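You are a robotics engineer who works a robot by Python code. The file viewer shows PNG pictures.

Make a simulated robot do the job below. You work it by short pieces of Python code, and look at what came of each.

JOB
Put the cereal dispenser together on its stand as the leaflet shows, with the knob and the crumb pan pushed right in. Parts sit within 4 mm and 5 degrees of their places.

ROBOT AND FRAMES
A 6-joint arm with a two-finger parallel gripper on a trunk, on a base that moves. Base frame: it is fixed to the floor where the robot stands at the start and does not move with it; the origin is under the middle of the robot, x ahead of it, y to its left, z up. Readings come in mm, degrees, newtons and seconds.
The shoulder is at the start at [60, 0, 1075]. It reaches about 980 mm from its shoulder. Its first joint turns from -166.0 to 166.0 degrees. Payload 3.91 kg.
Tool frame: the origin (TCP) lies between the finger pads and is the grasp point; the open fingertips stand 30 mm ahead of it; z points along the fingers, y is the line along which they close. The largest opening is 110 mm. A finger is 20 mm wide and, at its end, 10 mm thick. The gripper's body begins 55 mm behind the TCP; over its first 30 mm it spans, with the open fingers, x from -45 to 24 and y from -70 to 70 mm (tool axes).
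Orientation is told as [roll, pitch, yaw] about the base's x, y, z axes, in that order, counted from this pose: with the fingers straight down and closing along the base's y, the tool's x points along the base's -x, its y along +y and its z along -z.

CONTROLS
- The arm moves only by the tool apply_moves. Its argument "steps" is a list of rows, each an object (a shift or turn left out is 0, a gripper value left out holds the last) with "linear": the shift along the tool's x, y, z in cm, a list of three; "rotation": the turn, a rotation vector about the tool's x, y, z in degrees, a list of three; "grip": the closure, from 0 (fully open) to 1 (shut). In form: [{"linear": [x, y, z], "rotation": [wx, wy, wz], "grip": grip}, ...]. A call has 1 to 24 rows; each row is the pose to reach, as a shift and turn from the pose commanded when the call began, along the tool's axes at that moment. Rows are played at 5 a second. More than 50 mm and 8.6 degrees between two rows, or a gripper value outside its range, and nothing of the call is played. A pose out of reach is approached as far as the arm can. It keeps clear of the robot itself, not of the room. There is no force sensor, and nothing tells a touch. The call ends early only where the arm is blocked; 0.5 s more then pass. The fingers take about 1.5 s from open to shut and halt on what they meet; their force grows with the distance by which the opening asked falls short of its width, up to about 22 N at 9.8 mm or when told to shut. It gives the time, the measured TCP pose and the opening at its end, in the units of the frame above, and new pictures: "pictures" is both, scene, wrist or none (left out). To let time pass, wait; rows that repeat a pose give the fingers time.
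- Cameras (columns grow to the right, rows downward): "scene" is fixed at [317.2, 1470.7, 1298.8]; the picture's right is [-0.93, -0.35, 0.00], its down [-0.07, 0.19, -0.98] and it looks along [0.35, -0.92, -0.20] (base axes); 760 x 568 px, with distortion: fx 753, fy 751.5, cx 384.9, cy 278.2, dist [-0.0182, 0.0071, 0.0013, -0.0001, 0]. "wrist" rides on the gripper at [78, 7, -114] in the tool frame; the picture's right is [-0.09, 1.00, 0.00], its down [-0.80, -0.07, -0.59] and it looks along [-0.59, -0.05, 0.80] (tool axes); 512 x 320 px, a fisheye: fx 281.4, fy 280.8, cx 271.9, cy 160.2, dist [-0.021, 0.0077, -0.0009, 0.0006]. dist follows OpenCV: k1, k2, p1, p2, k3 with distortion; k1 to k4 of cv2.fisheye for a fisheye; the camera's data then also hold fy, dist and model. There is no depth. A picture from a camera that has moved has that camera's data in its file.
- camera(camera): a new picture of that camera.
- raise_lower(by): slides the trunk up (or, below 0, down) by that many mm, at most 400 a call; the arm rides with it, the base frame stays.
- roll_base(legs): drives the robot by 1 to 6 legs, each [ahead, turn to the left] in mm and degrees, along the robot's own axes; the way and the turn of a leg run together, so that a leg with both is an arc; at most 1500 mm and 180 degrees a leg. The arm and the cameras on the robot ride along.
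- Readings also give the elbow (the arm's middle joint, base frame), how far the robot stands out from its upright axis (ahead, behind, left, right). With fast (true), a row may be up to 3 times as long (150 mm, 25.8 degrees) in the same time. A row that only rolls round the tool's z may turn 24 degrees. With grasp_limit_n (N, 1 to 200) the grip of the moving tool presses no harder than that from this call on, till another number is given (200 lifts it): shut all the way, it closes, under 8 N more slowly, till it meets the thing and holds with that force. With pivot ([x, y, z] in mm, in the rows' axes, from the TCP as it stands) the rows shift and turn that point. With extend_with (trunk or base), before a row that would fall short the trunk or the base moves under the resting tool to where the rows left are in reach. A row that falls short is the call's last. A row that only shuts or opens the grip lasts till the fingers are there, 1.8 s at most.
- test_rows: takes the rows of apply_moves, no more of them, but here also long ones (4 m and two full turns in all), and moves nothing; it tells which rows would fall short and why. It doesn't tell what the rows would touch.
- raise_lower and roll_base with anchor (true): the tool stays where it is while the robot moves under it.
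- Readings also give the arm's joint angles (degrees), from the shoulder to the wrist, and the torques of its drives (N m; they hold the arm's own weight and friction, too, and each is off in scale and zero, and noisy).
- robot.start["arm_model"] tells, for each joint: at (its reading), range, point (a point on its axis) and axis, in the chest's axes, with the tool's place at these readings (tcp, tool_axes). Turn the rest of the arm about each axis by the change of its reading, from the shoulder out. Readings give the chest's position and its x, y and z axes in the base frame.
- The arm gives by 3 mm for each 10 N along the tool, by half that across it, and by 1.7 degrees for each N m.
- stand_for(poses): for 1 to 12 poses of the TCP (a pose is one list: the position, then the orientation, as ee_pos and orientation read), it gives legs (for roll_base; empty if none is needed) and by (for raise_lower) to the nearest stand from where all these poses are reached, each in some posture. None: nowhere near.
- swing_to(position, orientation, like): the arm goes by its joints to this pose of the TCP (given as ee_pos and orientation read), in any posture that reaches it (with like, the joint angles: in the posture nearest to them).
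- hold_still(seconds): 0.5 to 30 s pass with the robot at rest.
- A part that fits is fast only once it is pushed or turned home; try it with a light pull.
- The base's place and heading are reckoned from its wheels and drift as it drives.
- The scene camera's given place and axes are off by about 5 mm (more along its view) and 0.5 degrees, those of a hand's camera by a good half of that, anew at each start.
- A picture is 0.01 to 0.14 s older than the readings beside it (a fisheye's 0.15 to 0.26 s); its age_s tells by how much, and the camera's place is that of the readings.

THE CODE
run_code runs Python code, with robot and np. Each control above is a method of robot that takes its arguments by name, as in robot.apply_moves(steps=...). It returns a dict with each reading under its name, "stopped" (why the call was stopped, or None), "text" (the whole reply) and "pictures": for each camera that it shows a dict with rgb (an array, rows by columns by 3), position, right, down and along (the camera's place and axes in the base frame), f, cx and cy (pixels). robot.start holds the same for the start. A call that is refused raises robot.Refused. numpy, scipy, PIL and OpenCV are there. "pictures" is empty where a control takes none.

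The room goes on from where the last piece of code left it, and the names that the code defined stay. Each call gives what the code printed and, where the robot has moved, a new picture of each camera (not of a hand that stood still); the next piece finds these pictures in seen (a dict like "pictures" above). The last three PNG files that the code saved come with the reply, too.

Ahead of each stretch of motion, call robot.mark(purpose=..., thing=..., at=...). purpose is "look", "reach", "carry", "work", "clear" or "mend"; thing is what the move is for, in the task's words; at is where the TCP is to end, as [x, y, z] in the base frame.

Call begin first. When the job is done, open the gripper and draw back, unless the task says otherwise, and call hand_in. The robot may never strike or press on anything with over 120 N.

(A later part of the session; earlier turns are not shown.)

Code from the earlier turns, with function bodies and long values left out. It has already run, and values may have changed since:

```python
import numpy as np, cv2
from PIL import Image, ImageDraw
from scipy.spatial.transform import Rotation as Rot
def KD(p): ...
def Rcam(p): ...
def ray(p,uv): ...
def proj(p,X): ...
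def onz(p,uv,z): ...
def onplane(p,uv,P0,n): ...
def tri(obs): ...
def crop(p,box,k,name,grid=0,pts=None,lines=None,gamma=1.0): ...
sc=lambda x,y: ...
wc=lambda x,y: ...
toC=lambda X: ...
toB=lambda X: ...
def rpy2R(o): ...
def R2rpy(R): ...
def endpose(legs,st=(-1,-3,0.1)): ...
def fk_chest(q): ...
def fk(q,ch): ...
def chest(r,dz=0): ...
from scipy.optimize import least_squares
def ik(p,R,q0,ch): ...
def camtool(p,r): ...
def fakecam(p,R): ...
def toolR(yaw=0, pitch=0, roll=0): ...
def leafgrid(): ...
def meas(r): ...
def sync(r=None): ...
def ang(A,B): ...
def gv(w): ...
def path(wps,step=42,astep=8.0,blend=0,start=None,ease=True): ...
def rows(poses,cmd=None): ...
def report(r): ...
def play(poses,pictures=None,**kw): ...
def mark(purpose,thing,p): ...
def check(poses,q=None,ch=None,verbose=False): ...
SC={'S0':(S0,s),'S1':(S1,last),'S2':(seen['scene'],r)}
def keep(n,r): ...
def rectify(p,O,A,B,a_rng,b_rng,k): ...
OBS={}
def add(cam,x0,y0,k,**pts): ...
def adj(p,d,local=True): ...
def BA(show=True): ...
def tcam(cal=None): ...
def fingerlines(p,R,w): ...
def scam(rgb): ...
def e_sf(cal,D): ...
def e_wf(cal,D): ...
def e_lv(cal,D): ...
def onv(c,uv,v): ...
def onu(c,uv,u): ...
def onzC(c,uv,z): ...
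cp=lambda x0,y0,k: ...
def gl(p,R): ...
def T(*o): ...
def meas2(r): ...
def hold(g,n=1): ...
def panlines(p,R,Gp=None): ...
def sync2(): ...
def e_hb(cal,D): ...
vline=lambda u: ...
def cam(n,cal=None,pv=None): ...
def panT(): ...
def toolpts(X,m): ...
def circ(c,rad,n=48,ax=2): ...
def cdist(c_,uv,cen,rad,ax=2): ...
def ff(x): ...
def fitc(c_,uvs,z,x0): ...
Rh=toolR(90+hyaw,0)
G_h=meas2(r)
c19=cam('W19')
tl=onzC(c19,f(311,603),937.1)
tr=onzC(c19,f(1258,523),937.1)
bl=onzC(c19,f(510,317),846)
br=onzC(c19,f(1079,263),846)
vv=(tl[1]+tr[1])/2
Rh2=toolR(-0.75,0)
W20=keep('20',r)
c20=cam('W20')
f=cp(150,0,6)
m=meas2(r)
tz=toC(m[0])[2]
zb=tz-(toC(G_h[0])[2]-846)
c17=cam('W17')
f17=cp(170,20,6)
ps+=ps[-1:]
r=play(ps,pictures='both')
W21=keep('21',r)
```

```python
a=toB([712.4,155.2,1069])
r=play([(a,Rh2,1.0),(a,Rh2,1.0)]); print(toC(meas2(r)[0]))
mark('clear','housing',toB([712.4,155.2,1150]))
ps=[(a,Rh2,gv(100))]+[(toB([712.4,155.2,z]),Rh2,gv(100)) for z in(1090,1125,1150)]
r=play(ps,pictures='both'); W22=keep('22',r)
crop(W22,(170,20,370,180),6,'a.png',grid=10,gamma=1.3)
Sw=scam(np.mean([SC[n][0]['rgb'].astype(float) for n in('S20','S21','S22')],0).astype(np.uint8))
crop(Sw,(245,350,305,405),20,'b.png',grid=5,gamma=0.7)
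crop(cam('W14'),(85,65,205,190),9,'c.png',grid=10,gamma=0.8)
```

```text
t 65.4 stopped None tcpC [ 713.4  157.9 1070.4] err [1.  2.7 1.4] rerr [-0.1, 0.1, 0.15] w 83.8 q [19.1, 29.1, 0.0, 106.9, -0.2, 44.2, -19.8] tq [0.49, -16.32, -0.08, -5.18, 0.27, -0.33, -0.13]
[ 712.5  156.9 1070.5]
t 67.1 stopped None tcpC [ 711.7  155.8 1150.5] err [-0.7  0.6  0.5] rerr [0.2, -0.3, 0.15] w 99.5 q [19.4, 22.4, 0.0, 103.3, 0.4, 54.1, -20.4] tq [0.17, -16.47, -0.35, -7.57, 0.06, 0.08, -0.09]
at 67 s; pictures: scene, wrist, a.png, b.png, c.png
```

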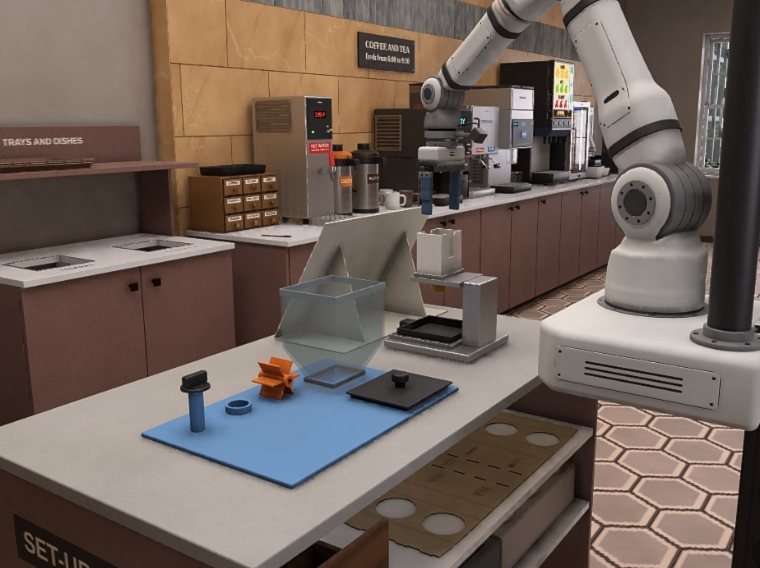

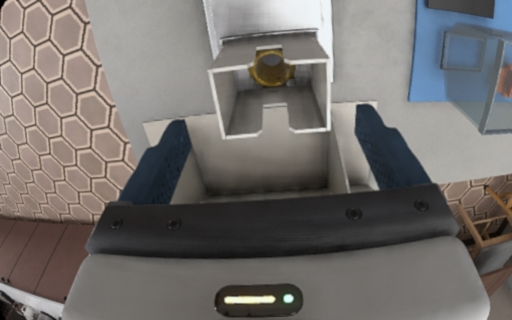

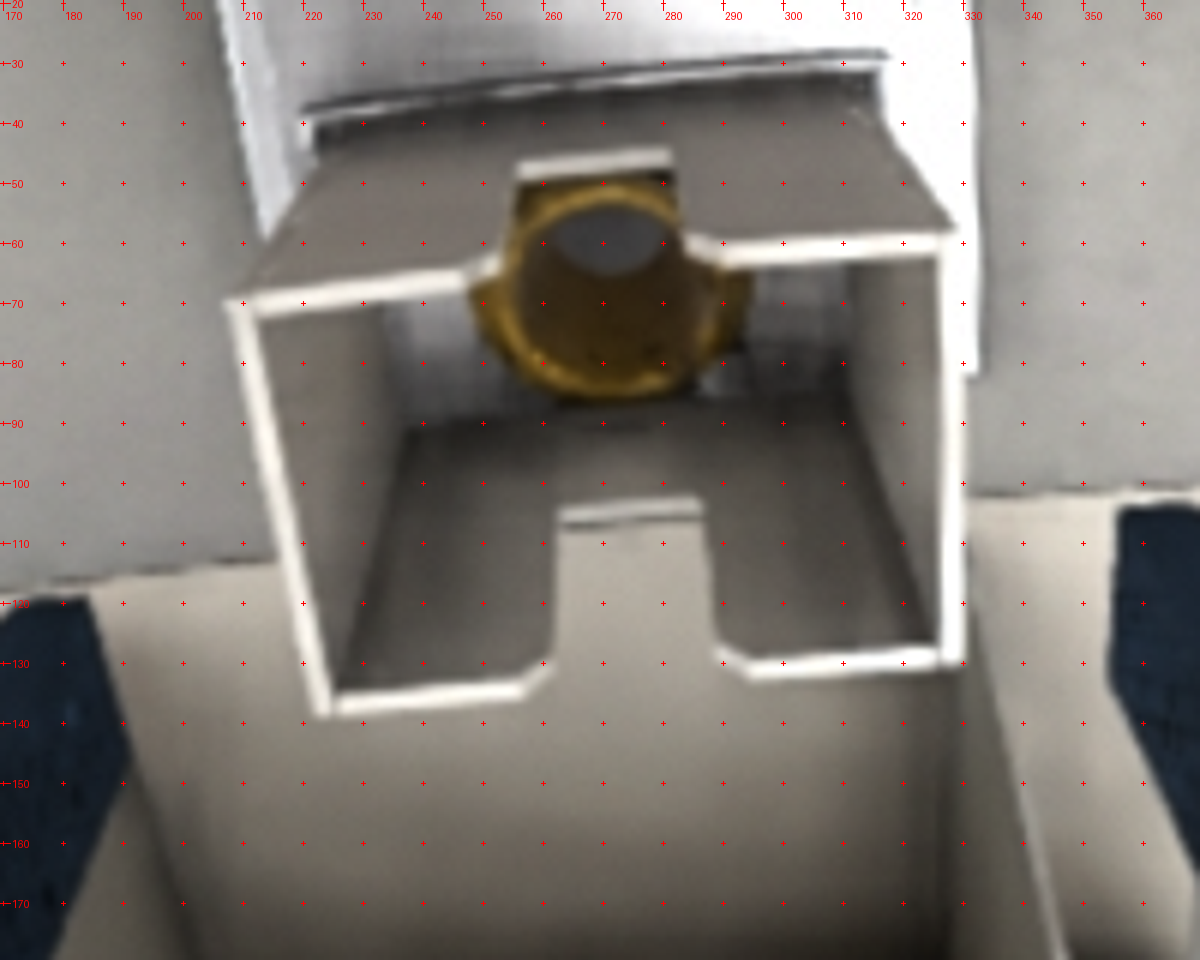

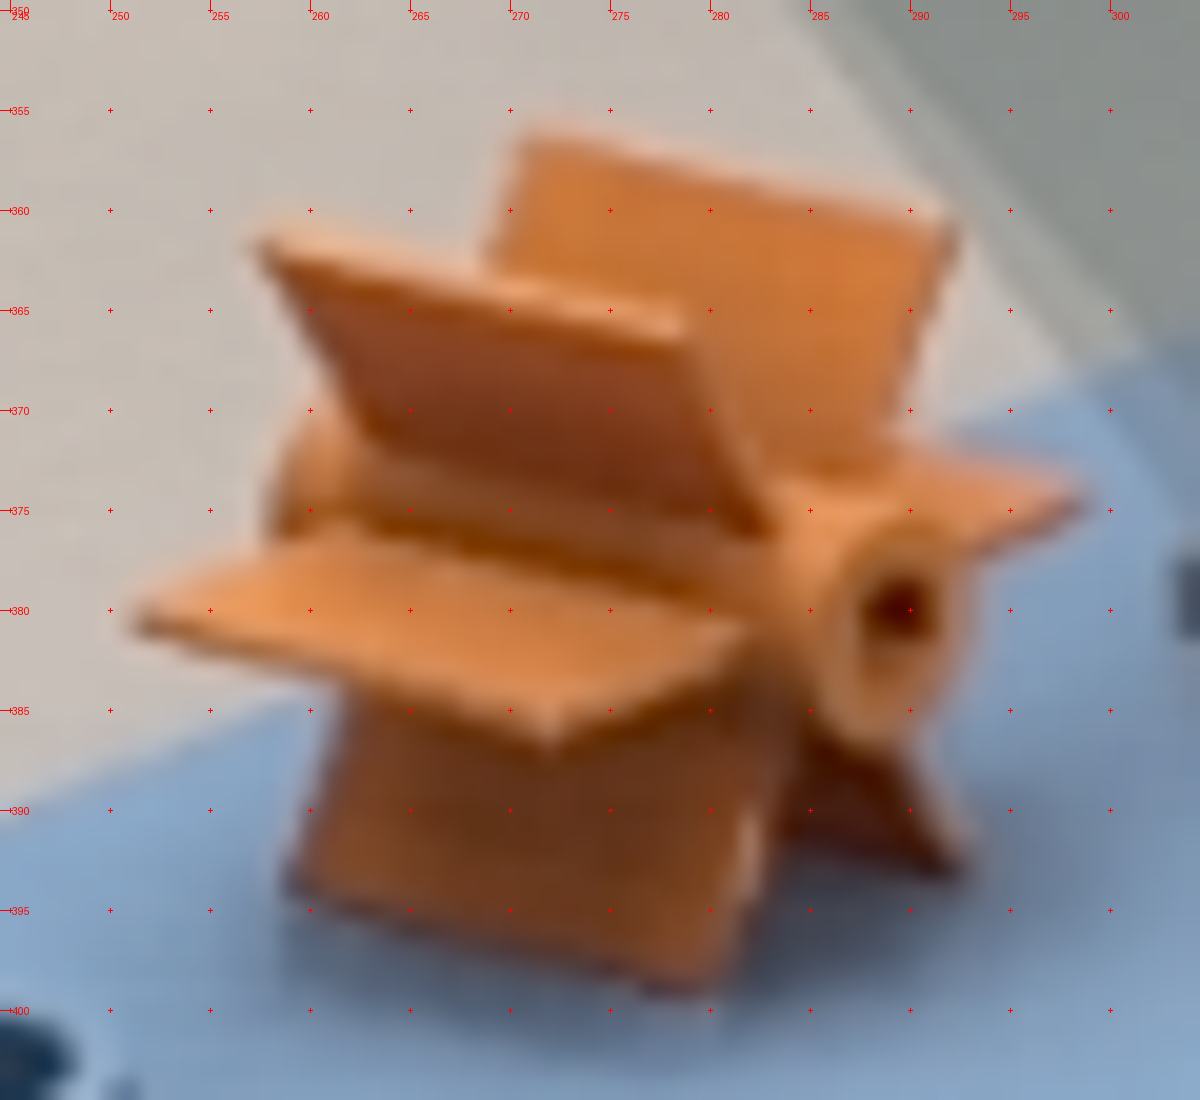

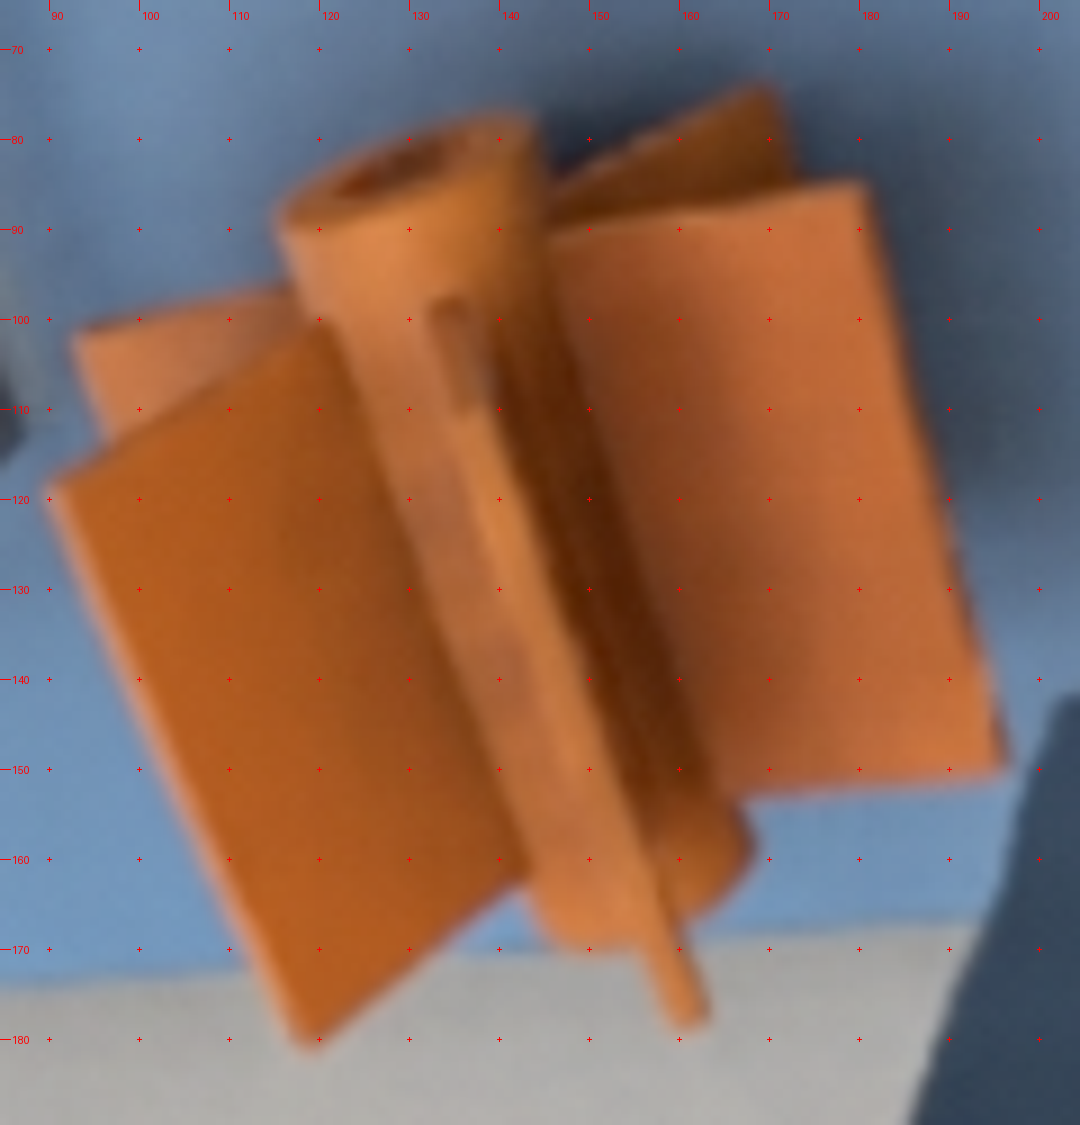

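```python
PA=dict(hl=0,ul=60,ur=120,hr=180,lr=240,ll=300)
wobs=[]
def wadd(c_,x0,y0,k,**pts):
    for n,(x,y) in pts.items(): wobs.append((c_,n,np.array((x0+x/k-.5,y0+y/k-.5))))
wadd(cam('W14'),85,65,9,ur_n=(55,487),ur_f=(308,1045),ul_n=(480,420),ul_f=(688,1022),hl_n=(866,183),hl_f=(1010,770),hr_n=(73,335))
wadd(cam('W13'),125,45,8,ur_n=(88,318),ur_f=(220,735),ul_n=(398,258),ul_f=(502,703),hl_n=(642,142),hl_f=(724,552),hr_n=(57,247))
wadd(cam('S'),245,350,20,ul_f=(262,245),ul_n=(682,330),ur_f=(530,135),ur_n=(955,228),hl_f=(130,620),hl_n=(550,735),hr_n=(1090,497),ll_f=(285,885),ll_n=(715,995),lr_n=(965,875))
wadd(cam('W5'),210,120,10,hl_n=(712,222),hl_f=(776,688),ul_n=(488,427))
def wpt(x,n):
    a=np.radians(PA[n[:2]]+x[4]); l=np.array([(-1 if n[-1]=='n' else 1)*x[6]/2,x[5]*np.cos(a),x[5]*np.sin(a)+(1 if n[0]=='h' else 0)])
    return toB(x[:3]+Rot.from_euler('z',x[3],degrees=True).apply(l))
so=least_squares(lambda x:np.concatenate([proj(c_,wpt(x,n))[0]-uv for c_,n,uv in wobs]),[779,591,877,0,0,34,48]); WH=so.x
print(np.round(WH,2).tolist(),np.abs(so.fun).max(),so.fun.std())
def wheellines(x,Lh=60,rh=10):
    Rz=Rot.from_euler('z',x[3],degrees=True); L=[]
    for k in PA:
        L.append([wpt(x,k+'_n'),wpt(x,k+'_f')])
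    for sg in(-1,1):
        t=np.linspace(0,2*np.pi,25); L.append(toB(x[:3]+Rz.apply(np.c_[0*t+sg*Lh/2,rh*np.cos(t),rh*np.sin(t)])))
    L.append(toB(x[:3]+Rz.apply(np.array([[-Lh/2,a,b] for a,b in[(5,5),(5,-5),(-5,-5),(-5,5),(5,5)]]))))
    return L
i1=crop(cam('W14'),(85,65,205,190),7,'a.png',lines=wheellines(WH)); i2=crop(Sw,(245,350,305,405),15,'a.png',lines=wheellines(WH),gamma=.7)
im=Image.new('RGB',(1740,875)); im.paste(i1,(0,0)); im.paste(i2,(840,0)); im.save('a.png')
c22=cam('W22'); f=cp(170,20,6)
for z in(1077,1078.5,1080):
    Hh=np.array([onzC(c22,f(*u),z) for u in[(224,298),(958,228),(964,664),(316,718)]]); print(z,Hh.mean(0),np.linalg.norm(Hh[0]-Hh[1]),np.linalg.norm(Hh[1]-Hh[2]))
print(Hh); print(toC(meas2(r)[0]))
```

```text
[779.06, 592.54, 877.24, -0.58, -0.0, 33.74, 47.41] 1.2918322812692509 0.506460720086242
1077 [ 715.6  156.2 1077. ] 84.95914594746873 58.945916270268185
1078.5 [ 714.9  156.3 1078.5] 84.27581245578148 58.47180935292003
1080 [ 714.2  156.4 1080. ] 83.59247896409421 57.99770243557222
[[ 685.   114.5 1080. ]
 [ 685.5  198.1 1080. ]
 [ 743.5  198.4 1080. ]
 [ 743.   114.4 1080. ]]
[ 711.7  155.8 1150. ]
at 67 s; pictures: a.png
```

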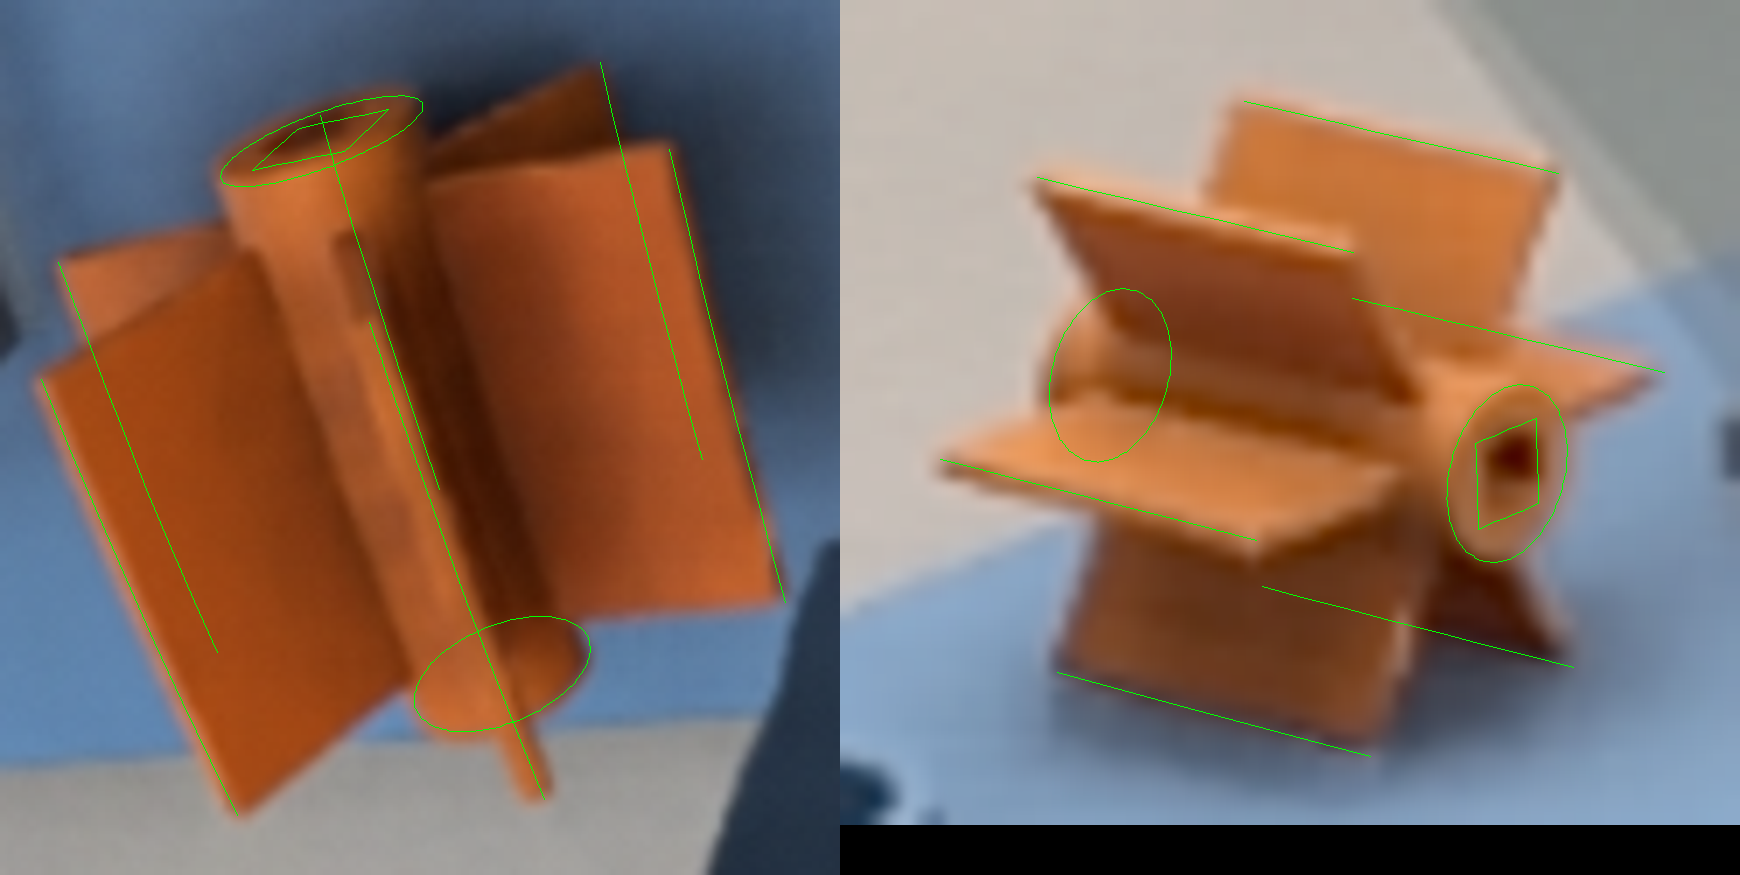

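```python
def lean(yaw,t,spin=0):
    # fingers close along u; hand leans t degrees with its top toward +v; whole turned by yaw
    return Rot.from_euler('z',yaw,degrees=True).as_matrix()@toolR(-90,0,-t)
Rw=lean(-0.6,15); print(toC(Rw[:,2]),toC(Rw[:,0]),toC(Rw[:,1]))
axis=toB(WH[:3]); g=axis-20*Rw[:,2]
mark('reach','paddle wheel',g)
hov=g-75*Rw[:,2]
ps=path([(toB([772,605,1125]),toolR(-80,0,-12),gv(80)),(hov,Rw,gv(78))],step=42,blend=70)
print([toC(p).round().tolist() for p,_,_ in ps]); check(ps)
r=play(ps,pictures='both'); W23=keep('23',r)
crop(cam('W23'),(170,20,370,180),7,'a.png',grid=10,lines=wheellines(WH,61.5))
```

```text
[-0.  -0.3 -1. ] [ 0.   1.  -0.3] [ 1. -0. -0.]
[[715.0, 175.0, 1149.0], [720.0, 216.0, 1147.0], [726.0, 256.0, 1144.0], [731.0, 296.0, 1142.0], [736.0, 337.0, 1140.0], [742.0, 377.0, 1138.0], [747.0, 417.0, 1135.0], [752.0, 458.0, 1133.0], [758.0, 498.0, 1131.0], [763.0, 538.0, 1129.0], [768.0, 572.0, 1120.0], [772.0, 596.0, 1100.0], [774.0, 608.0, 1070.0], [776.0, 612.0, 1030.0], [778.0, 616.0, 989.0], [779.0, 617.0, 969.0]]
rows 16 worst ik 0.0 max jump 13.3 q end [-32.9  53.5   0.   79.7 -15.4  55.9 131.7]
t 70.8 stopped None tcpC [780.7 618.9 967.3] err [ 1.3  1.8 -1.7] rerr [0.0, 0.1, -0.13] w 78.8 q [-32.9, 53.7, 0.0, 79.4, -15.2, 56.0, 131.7] tq [0.76, -23.99, -0.35, -6.48, -0.04, 0.23, -0.11]
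at 71 s; pictures: scene, wrist, a.png
```

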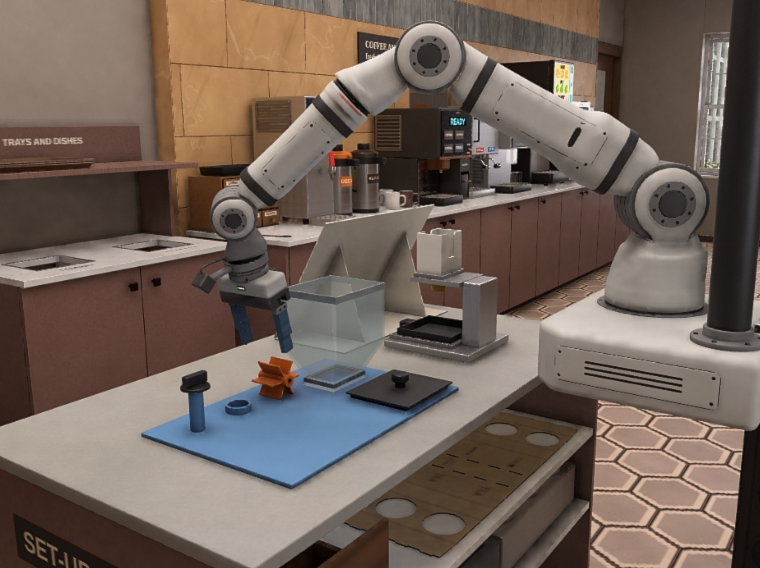

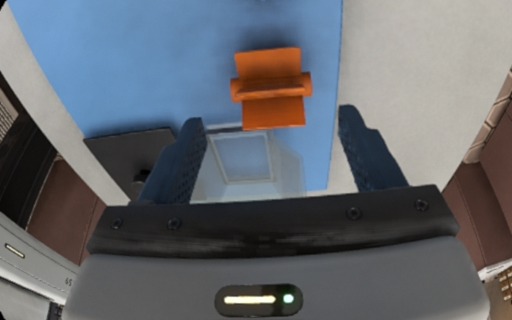

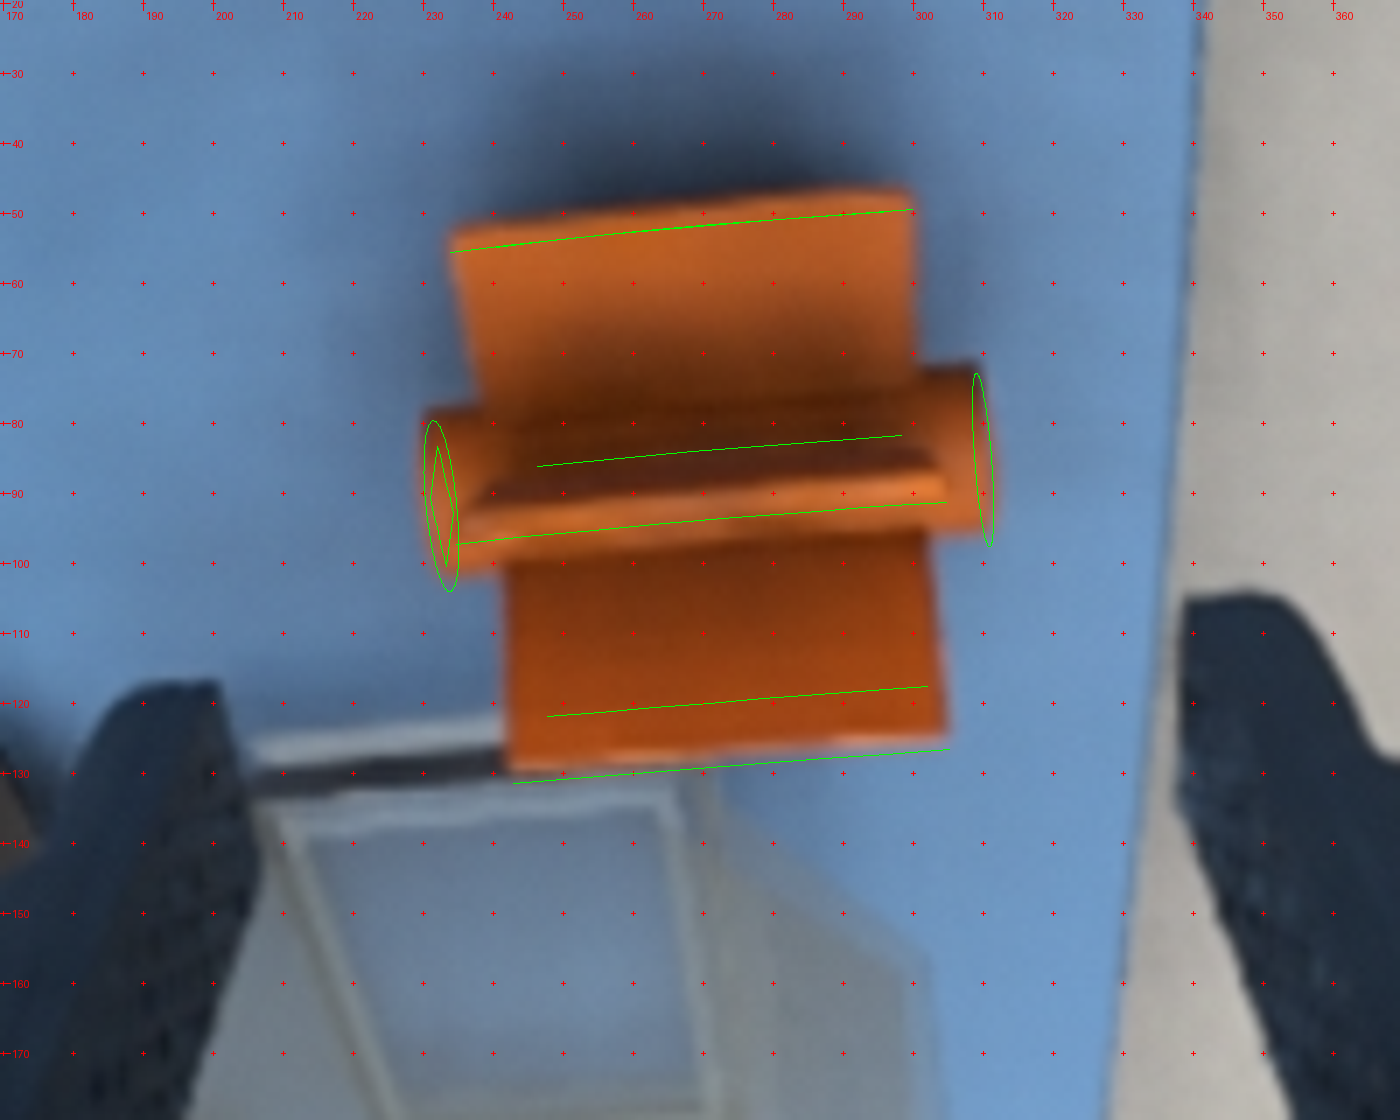

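```python
sync2()
axis=toB([779.0,593.5,876.8]); g=axis-20*Rw[:,2]
ps=path([(g,Rw,gv(74))],step=26); ps+=[(g,Rw,1.0)]
r=play(ps,pictures='both'); W24=keep('24',r); G_w=meas2(r); print(toC(G_w[0]),toC(g))
WH2=WH.copy(); WH2[:3]=[779,593.5,876.8]
crop(cam('W24'),(170,40,370,205),7,'a.png',grid=10,lines=wheellines(WH2,61.5))
crop(scam(r['pictures']['scene']['rgb']),(230,330,320,410),12,'b.png',gamma=0.7)
```

```text
sync [780.  618.7 967.5] d [ 0.7  1.6 -1.5] rerr [0.11, 0.11, -0.13]
t 72.9 stopped None tcpC [779.6 597.3 898.1] err [ 0.6 -1.4  2. ] rerr [0.2, 0.09, -0.23] w 61.7 q [-31.3, 59.4, 0.0, 80.7, -17.0, 48.9, 132.9] tq [0.65, -24.68, -0.08, -5.83, 0.01, 0.26, -0.12]
[778.9 597.3 897.8] [779.1 598.7 896.1]
at 73 s; pictures: scene, wrist, a.png, b.png
```

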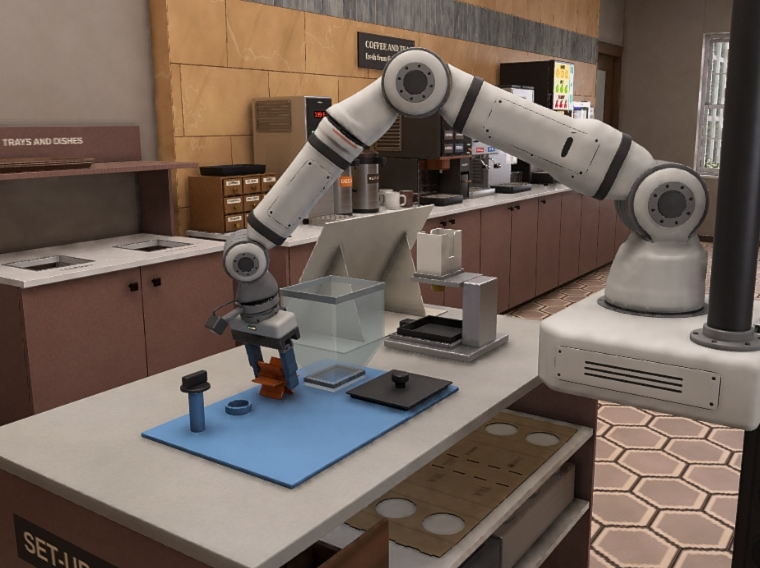

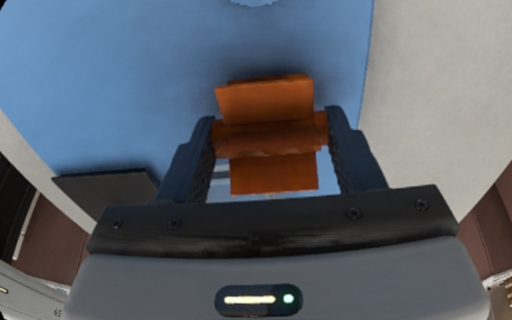

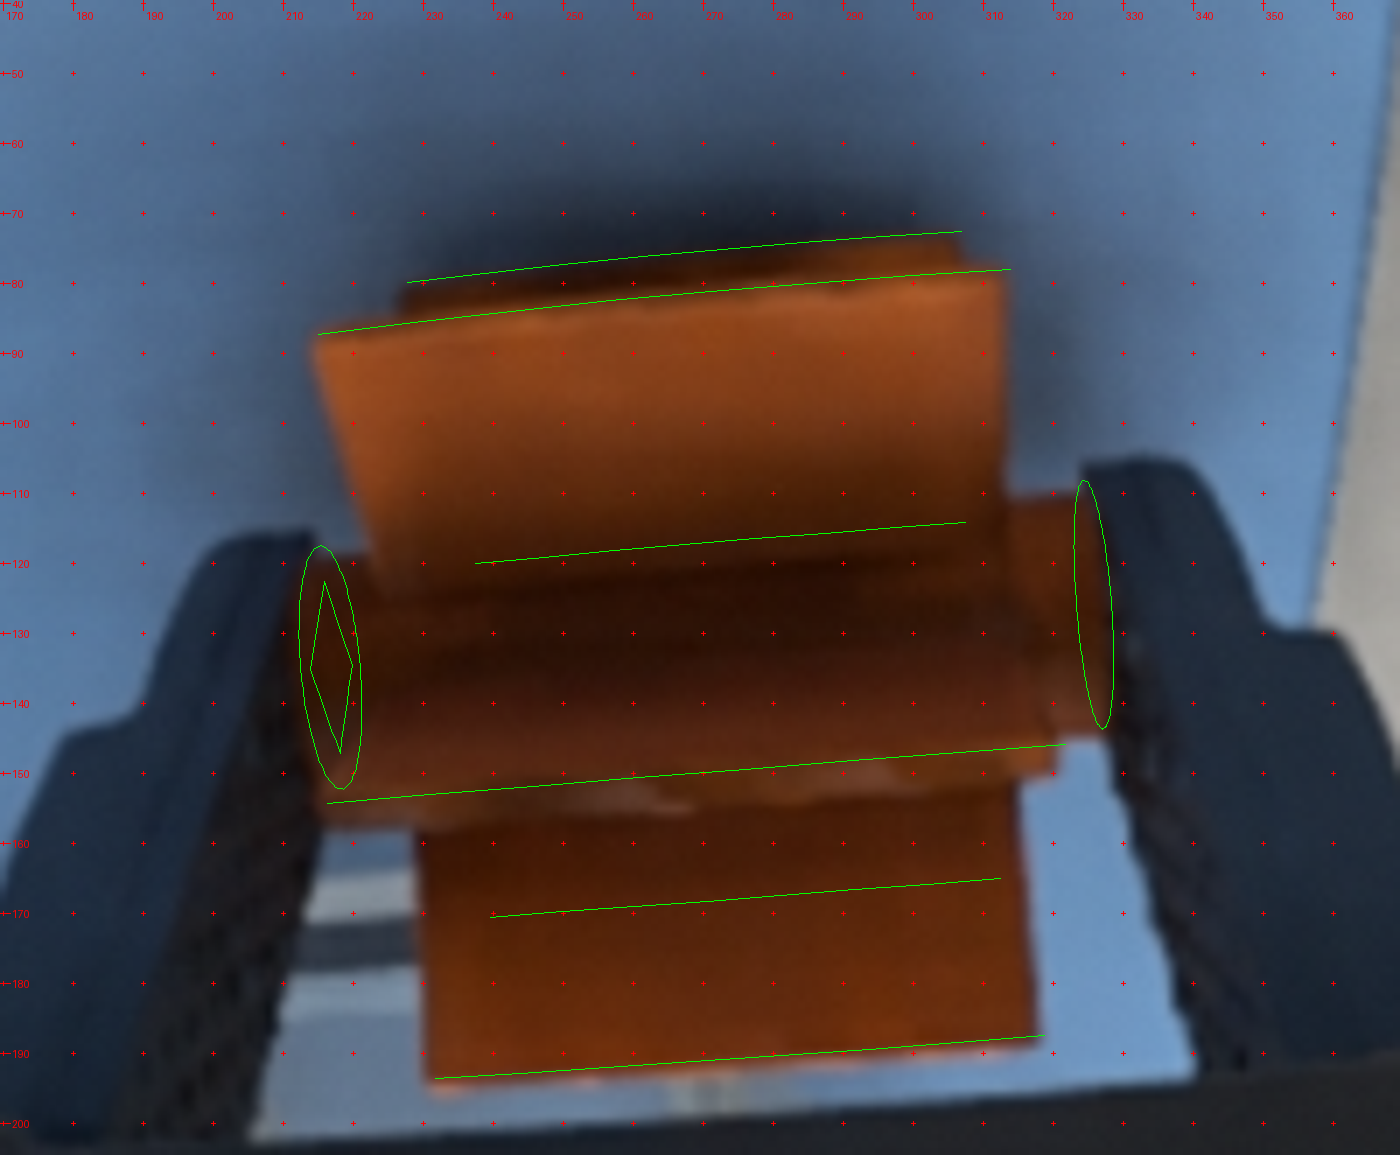

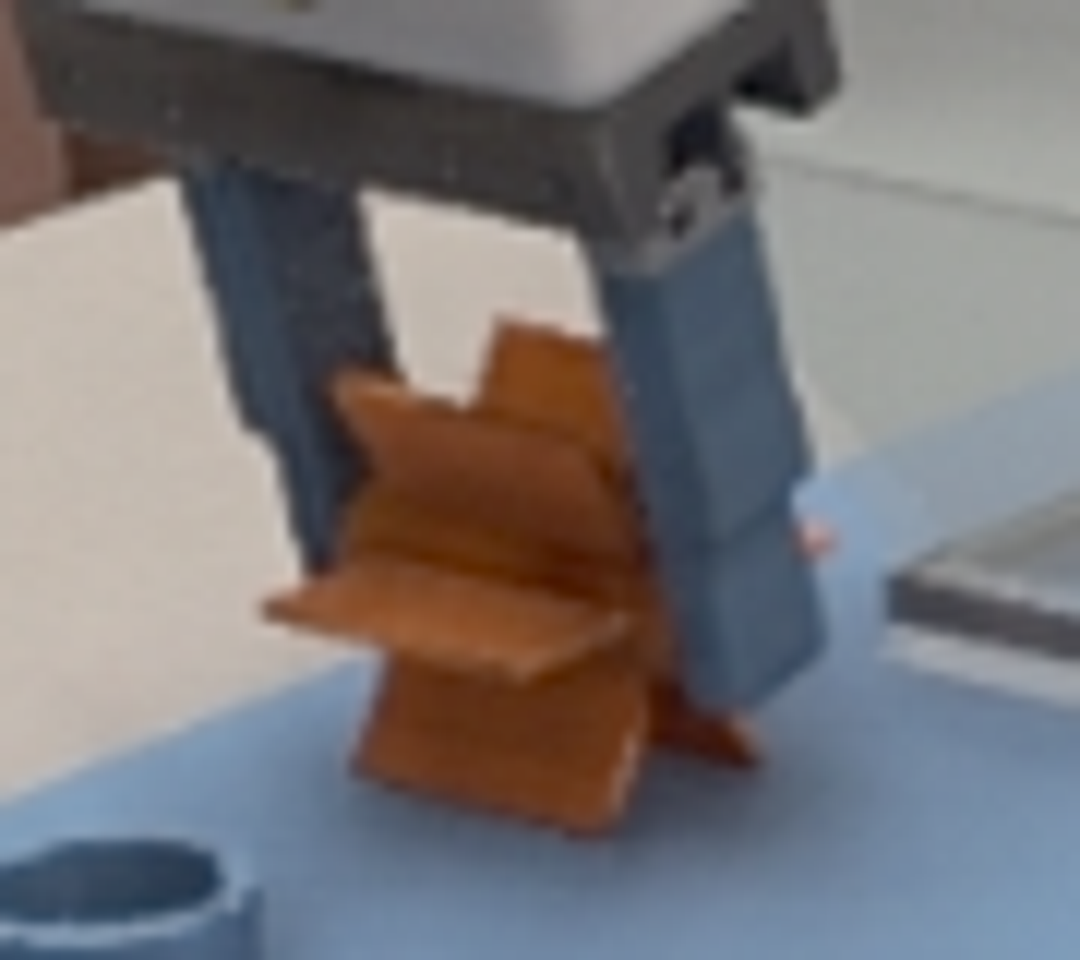

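```python
woff=np.array([778.7,592.8,877.2])-toC(G_w[0]); print(woff)
Rw2=lean(-0.3,15)
hc=np.array([714.3,156.4,0])
mark('carry','paddle wheel',toB(np.array([714.3,156.4,1039])-woff))
hov=np.array([714.3,156.4,1121])-woff
ps=path([(toB([779,608,930]),Rw,1.0,22),(toB([772,612,1150]),Rw,1.0),(toB([716,200,1158]),Rw2,1.0),(toB(hov),Rw2,1.0,25)],step=42,blend=[10,65,25])
print([toC(p).round().tolist() for p,_,_ in ps]); check(ps)
r=play(ps,pictures='both'); W25=keep('25',r); print(toC(meas2(r)[0]),hov)
crop(W25,(170,0,370,170),7,'a.png',grid=10,gamma=0.9)
crop(scam(r['pictures']['scene']['rgb']),(400,180,480,290),10,'b.png',gamma=0.8)
```

```text
[ -0.2  -4.5 -20.6]
[[779.0, 602.0, 906.0], [779.0, 607.0, 927.0], [778.0, 609.0, 965.0], [777.0, 609.0, 1005.0], [775.0, 610.0, 1046.0], [774.0, 611.0, 1087.0], [772.0, 605.0, 1121.0], [769.0, 585.0, 1142.0], [764.0, 553.0, 1151.0], [759.0, 513.0, 1152.0], [753.0, 473.0, 1153.0], [748.0, 432.0, 1153.0], [742.0, 392.0, 1154.0], [737.0, 352.0, 1155.0], [731.0, 311.0, 1156.0], [726.0, 271.0, 1157.0], [720.0, 230.0, 1157.0], [716.0, 195.0, 1155.0], [715.0, 172.0, 1146.0], [715.0, 161.0, 1142.0]]
rows 20 worst ik 0.0 max jump 5.0 q end [ 12.8  21.8   0.  107.  -19.4  49.2  88.5]
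t 77.3 stopped None tcpC [ 714.4  162.2 1143. ] err [-0.1  1.3  1.4] rerr [-0.1, -0.39, 0.0] w 61.7 q [12.9, 21.5, 0.0, 107.1, -19.3, 49.1, 88.5] tq [0.73, -16.81, -0.29, -7.45, -0.22, -0.09, -0.15]
[ 714.9  161.8 1142.8] [ 714.5  160.9 1141.6]
at 77 s; pictures: scene, wrist, a.png, b.png
```

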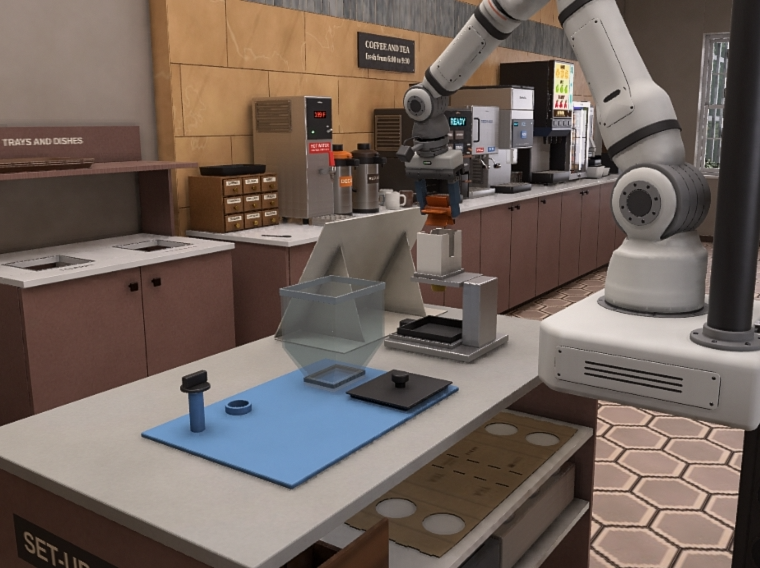

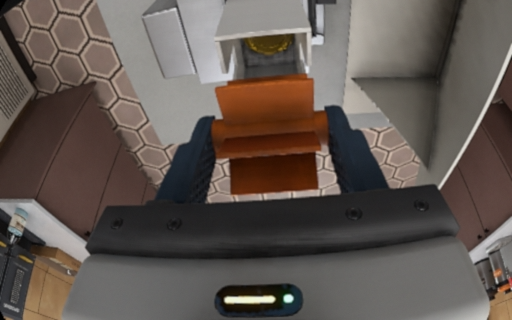

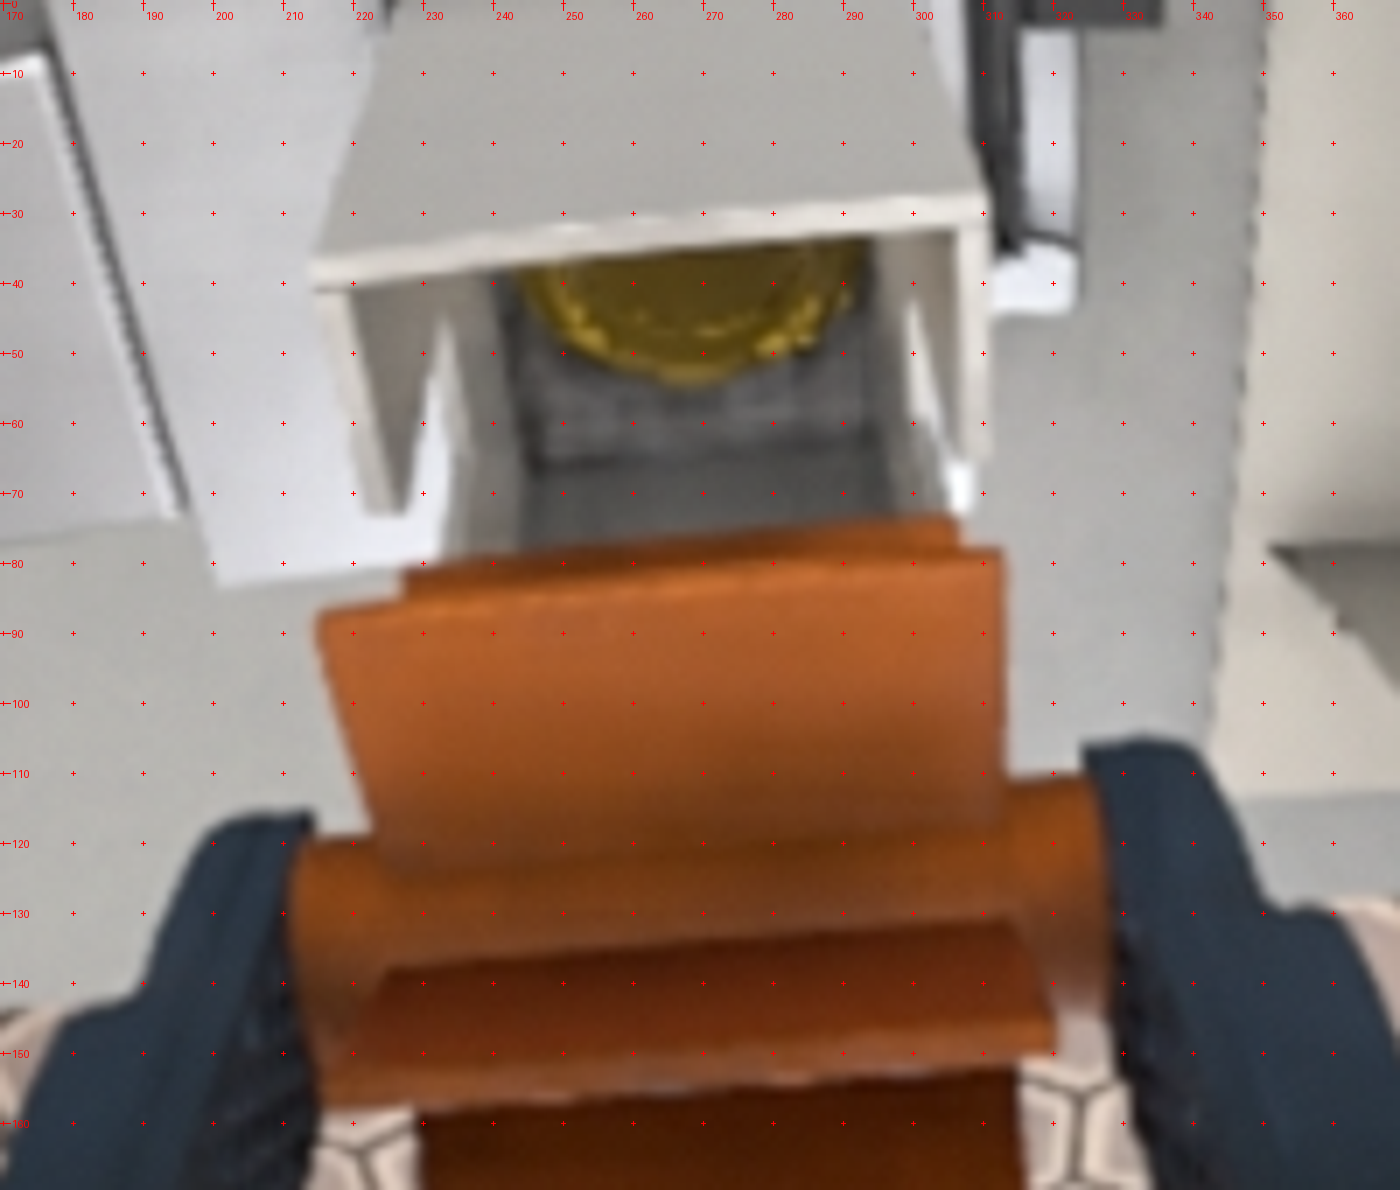

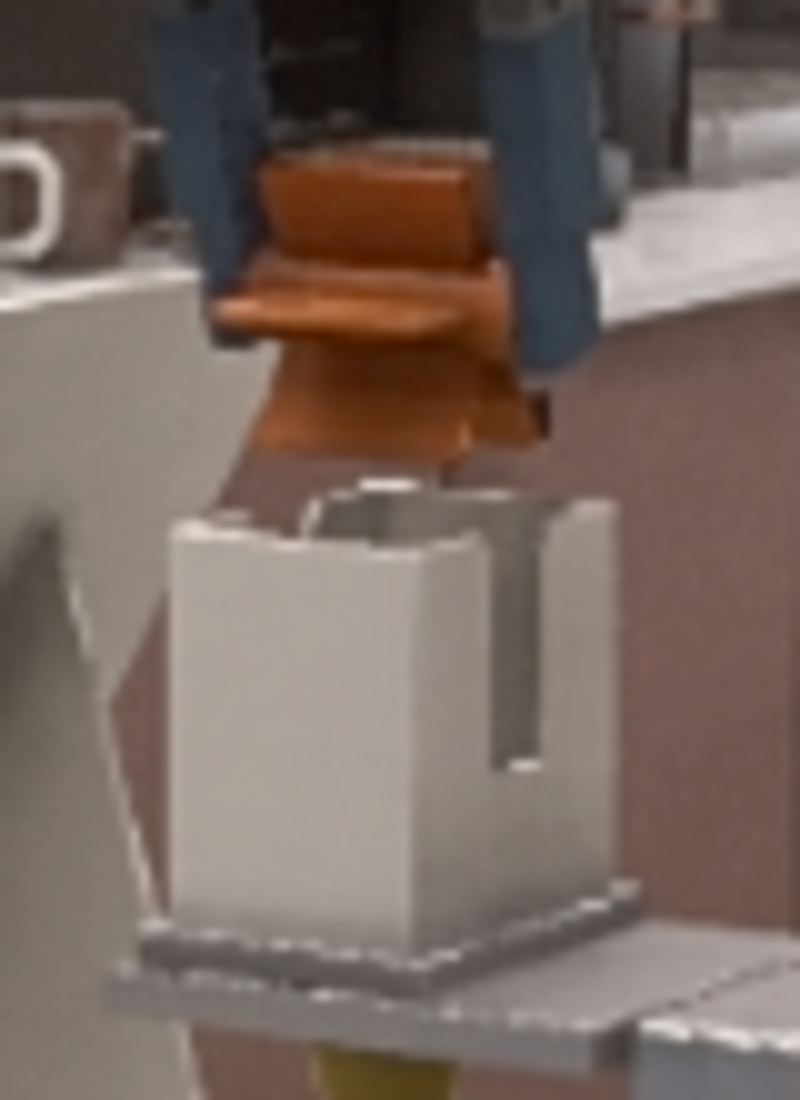

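```python
c25=cam('W25'); f=cp(170,0,7); m=meas2(r); T_=toC(m[0])
for z in (1078,1080):
    print(z,'outer',onzC(c25,f(309,259),z),onzC(c25,f(988,188),z),'inner',onzC(c25,f(349,292),z),onzC(c25,f(955,226),z),'wall mids',onzC(c25,f(375,480),z),onzC(c25,f(974,440),z))
wobs=[]; wadd(c25,170,0,7,hl_n=(315,617),hl_f=(1003,555),ll_n=(400,573),ll_f=(958,522),ul_n=(320,1092),ul_f=(1056,1035))
x0=np.r_[T_+woff,WH[3:]]
so=least_squares(lambda x:np.r_[np.concatenate([proj(c25,wpt(np.r_[x,WH[5:]],n))[0]-uv for c_,n,uv in wobs]),(x[2]-x0[2])/1,x[4]/1],x0[:5]); print(so.x,x0,so.fun)
add('W22',170,20,6,H_nr=(224,298),H_nl=(958,228),H_fl=(964,664),H_fr=(316,718))
add('W25',170,0,7,H_nl=(309,259),H_fl=(988,188))
print([toC(tri([(cam(c),uv) for (c,m_),uv in OBS.items() if m_==n])[0]) for n in('H_nl','H_fl')])
```

```text
1078 outer [ 686.   198.6 1078. ] [ 743.5  198.6 1078. ] inner [ 688.7  194.8 1078. ] [ 740.6  195.1 1078. ] wall mids [ 687.1  175.  1078. ] [ 741.8  172.9 1078. ]
1080 outer [ 686.5  199.5 1080. ] [ 743.3  199.5 1080. ] inner [ 689.2  195.8 1080. ] [ 740.4  196.1 1080. ] wall mids [ 687.6  176.2 1080. ] [ 741.6  174.2 1080. ]
[ 714.3  157.7 1122.2   -0.5   -0.5] [ 714.7  157.3 1122.2   -0.6   -0.    33.7   47.4] [-0.4  0.6  0.3  0.5 -0.1 -0.4 -0.6 -0.2  0.1 -0.3  0.5 -0.3 -0.  -0.5]
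[array([ 686. ,  198.5, 1078. ]), array([ 743.7,  198.8, 1079. ])]
at 77 s; pictures: none, as the robot has not moved
```

```python
sync2()
tx=T_+[0.5,-0.9,0]
ps=path([(toB([tx[0],tx[1],1116]),Rw2,1.0)],step=7,ease=False)
r=play(ps,pictures='both'); W26=keep('26',r); print(toC(meas2(r)[0]),tx)
crop(W26,(170,0,370,170),7,'a.png',grid=10,gamma=0.9)
```

```text
sync [ 714.9  161.8 1142.8] d [0.4 0.9 1.2] rerr [0.05, -0.36, 0.01]
t 78.4 stopped None tcpC [ 715.1  159.6 1115.1] err [-0.3 -1.3 -0.9] rerr [-0.1, -0.39, 0.0] w 61.7 q [13.0, 23.9, 0.0, 108.4, -20.5, 45.6, 90.1] tq [0.68, -17.38, -0.38, -6.75, -0.19, -0.03, -0.12]
[ 715.3  160.3 1115.4] [ 715.4  160.9 1142.8]
at 78 s; pictures: scene, wrist, a.png
```

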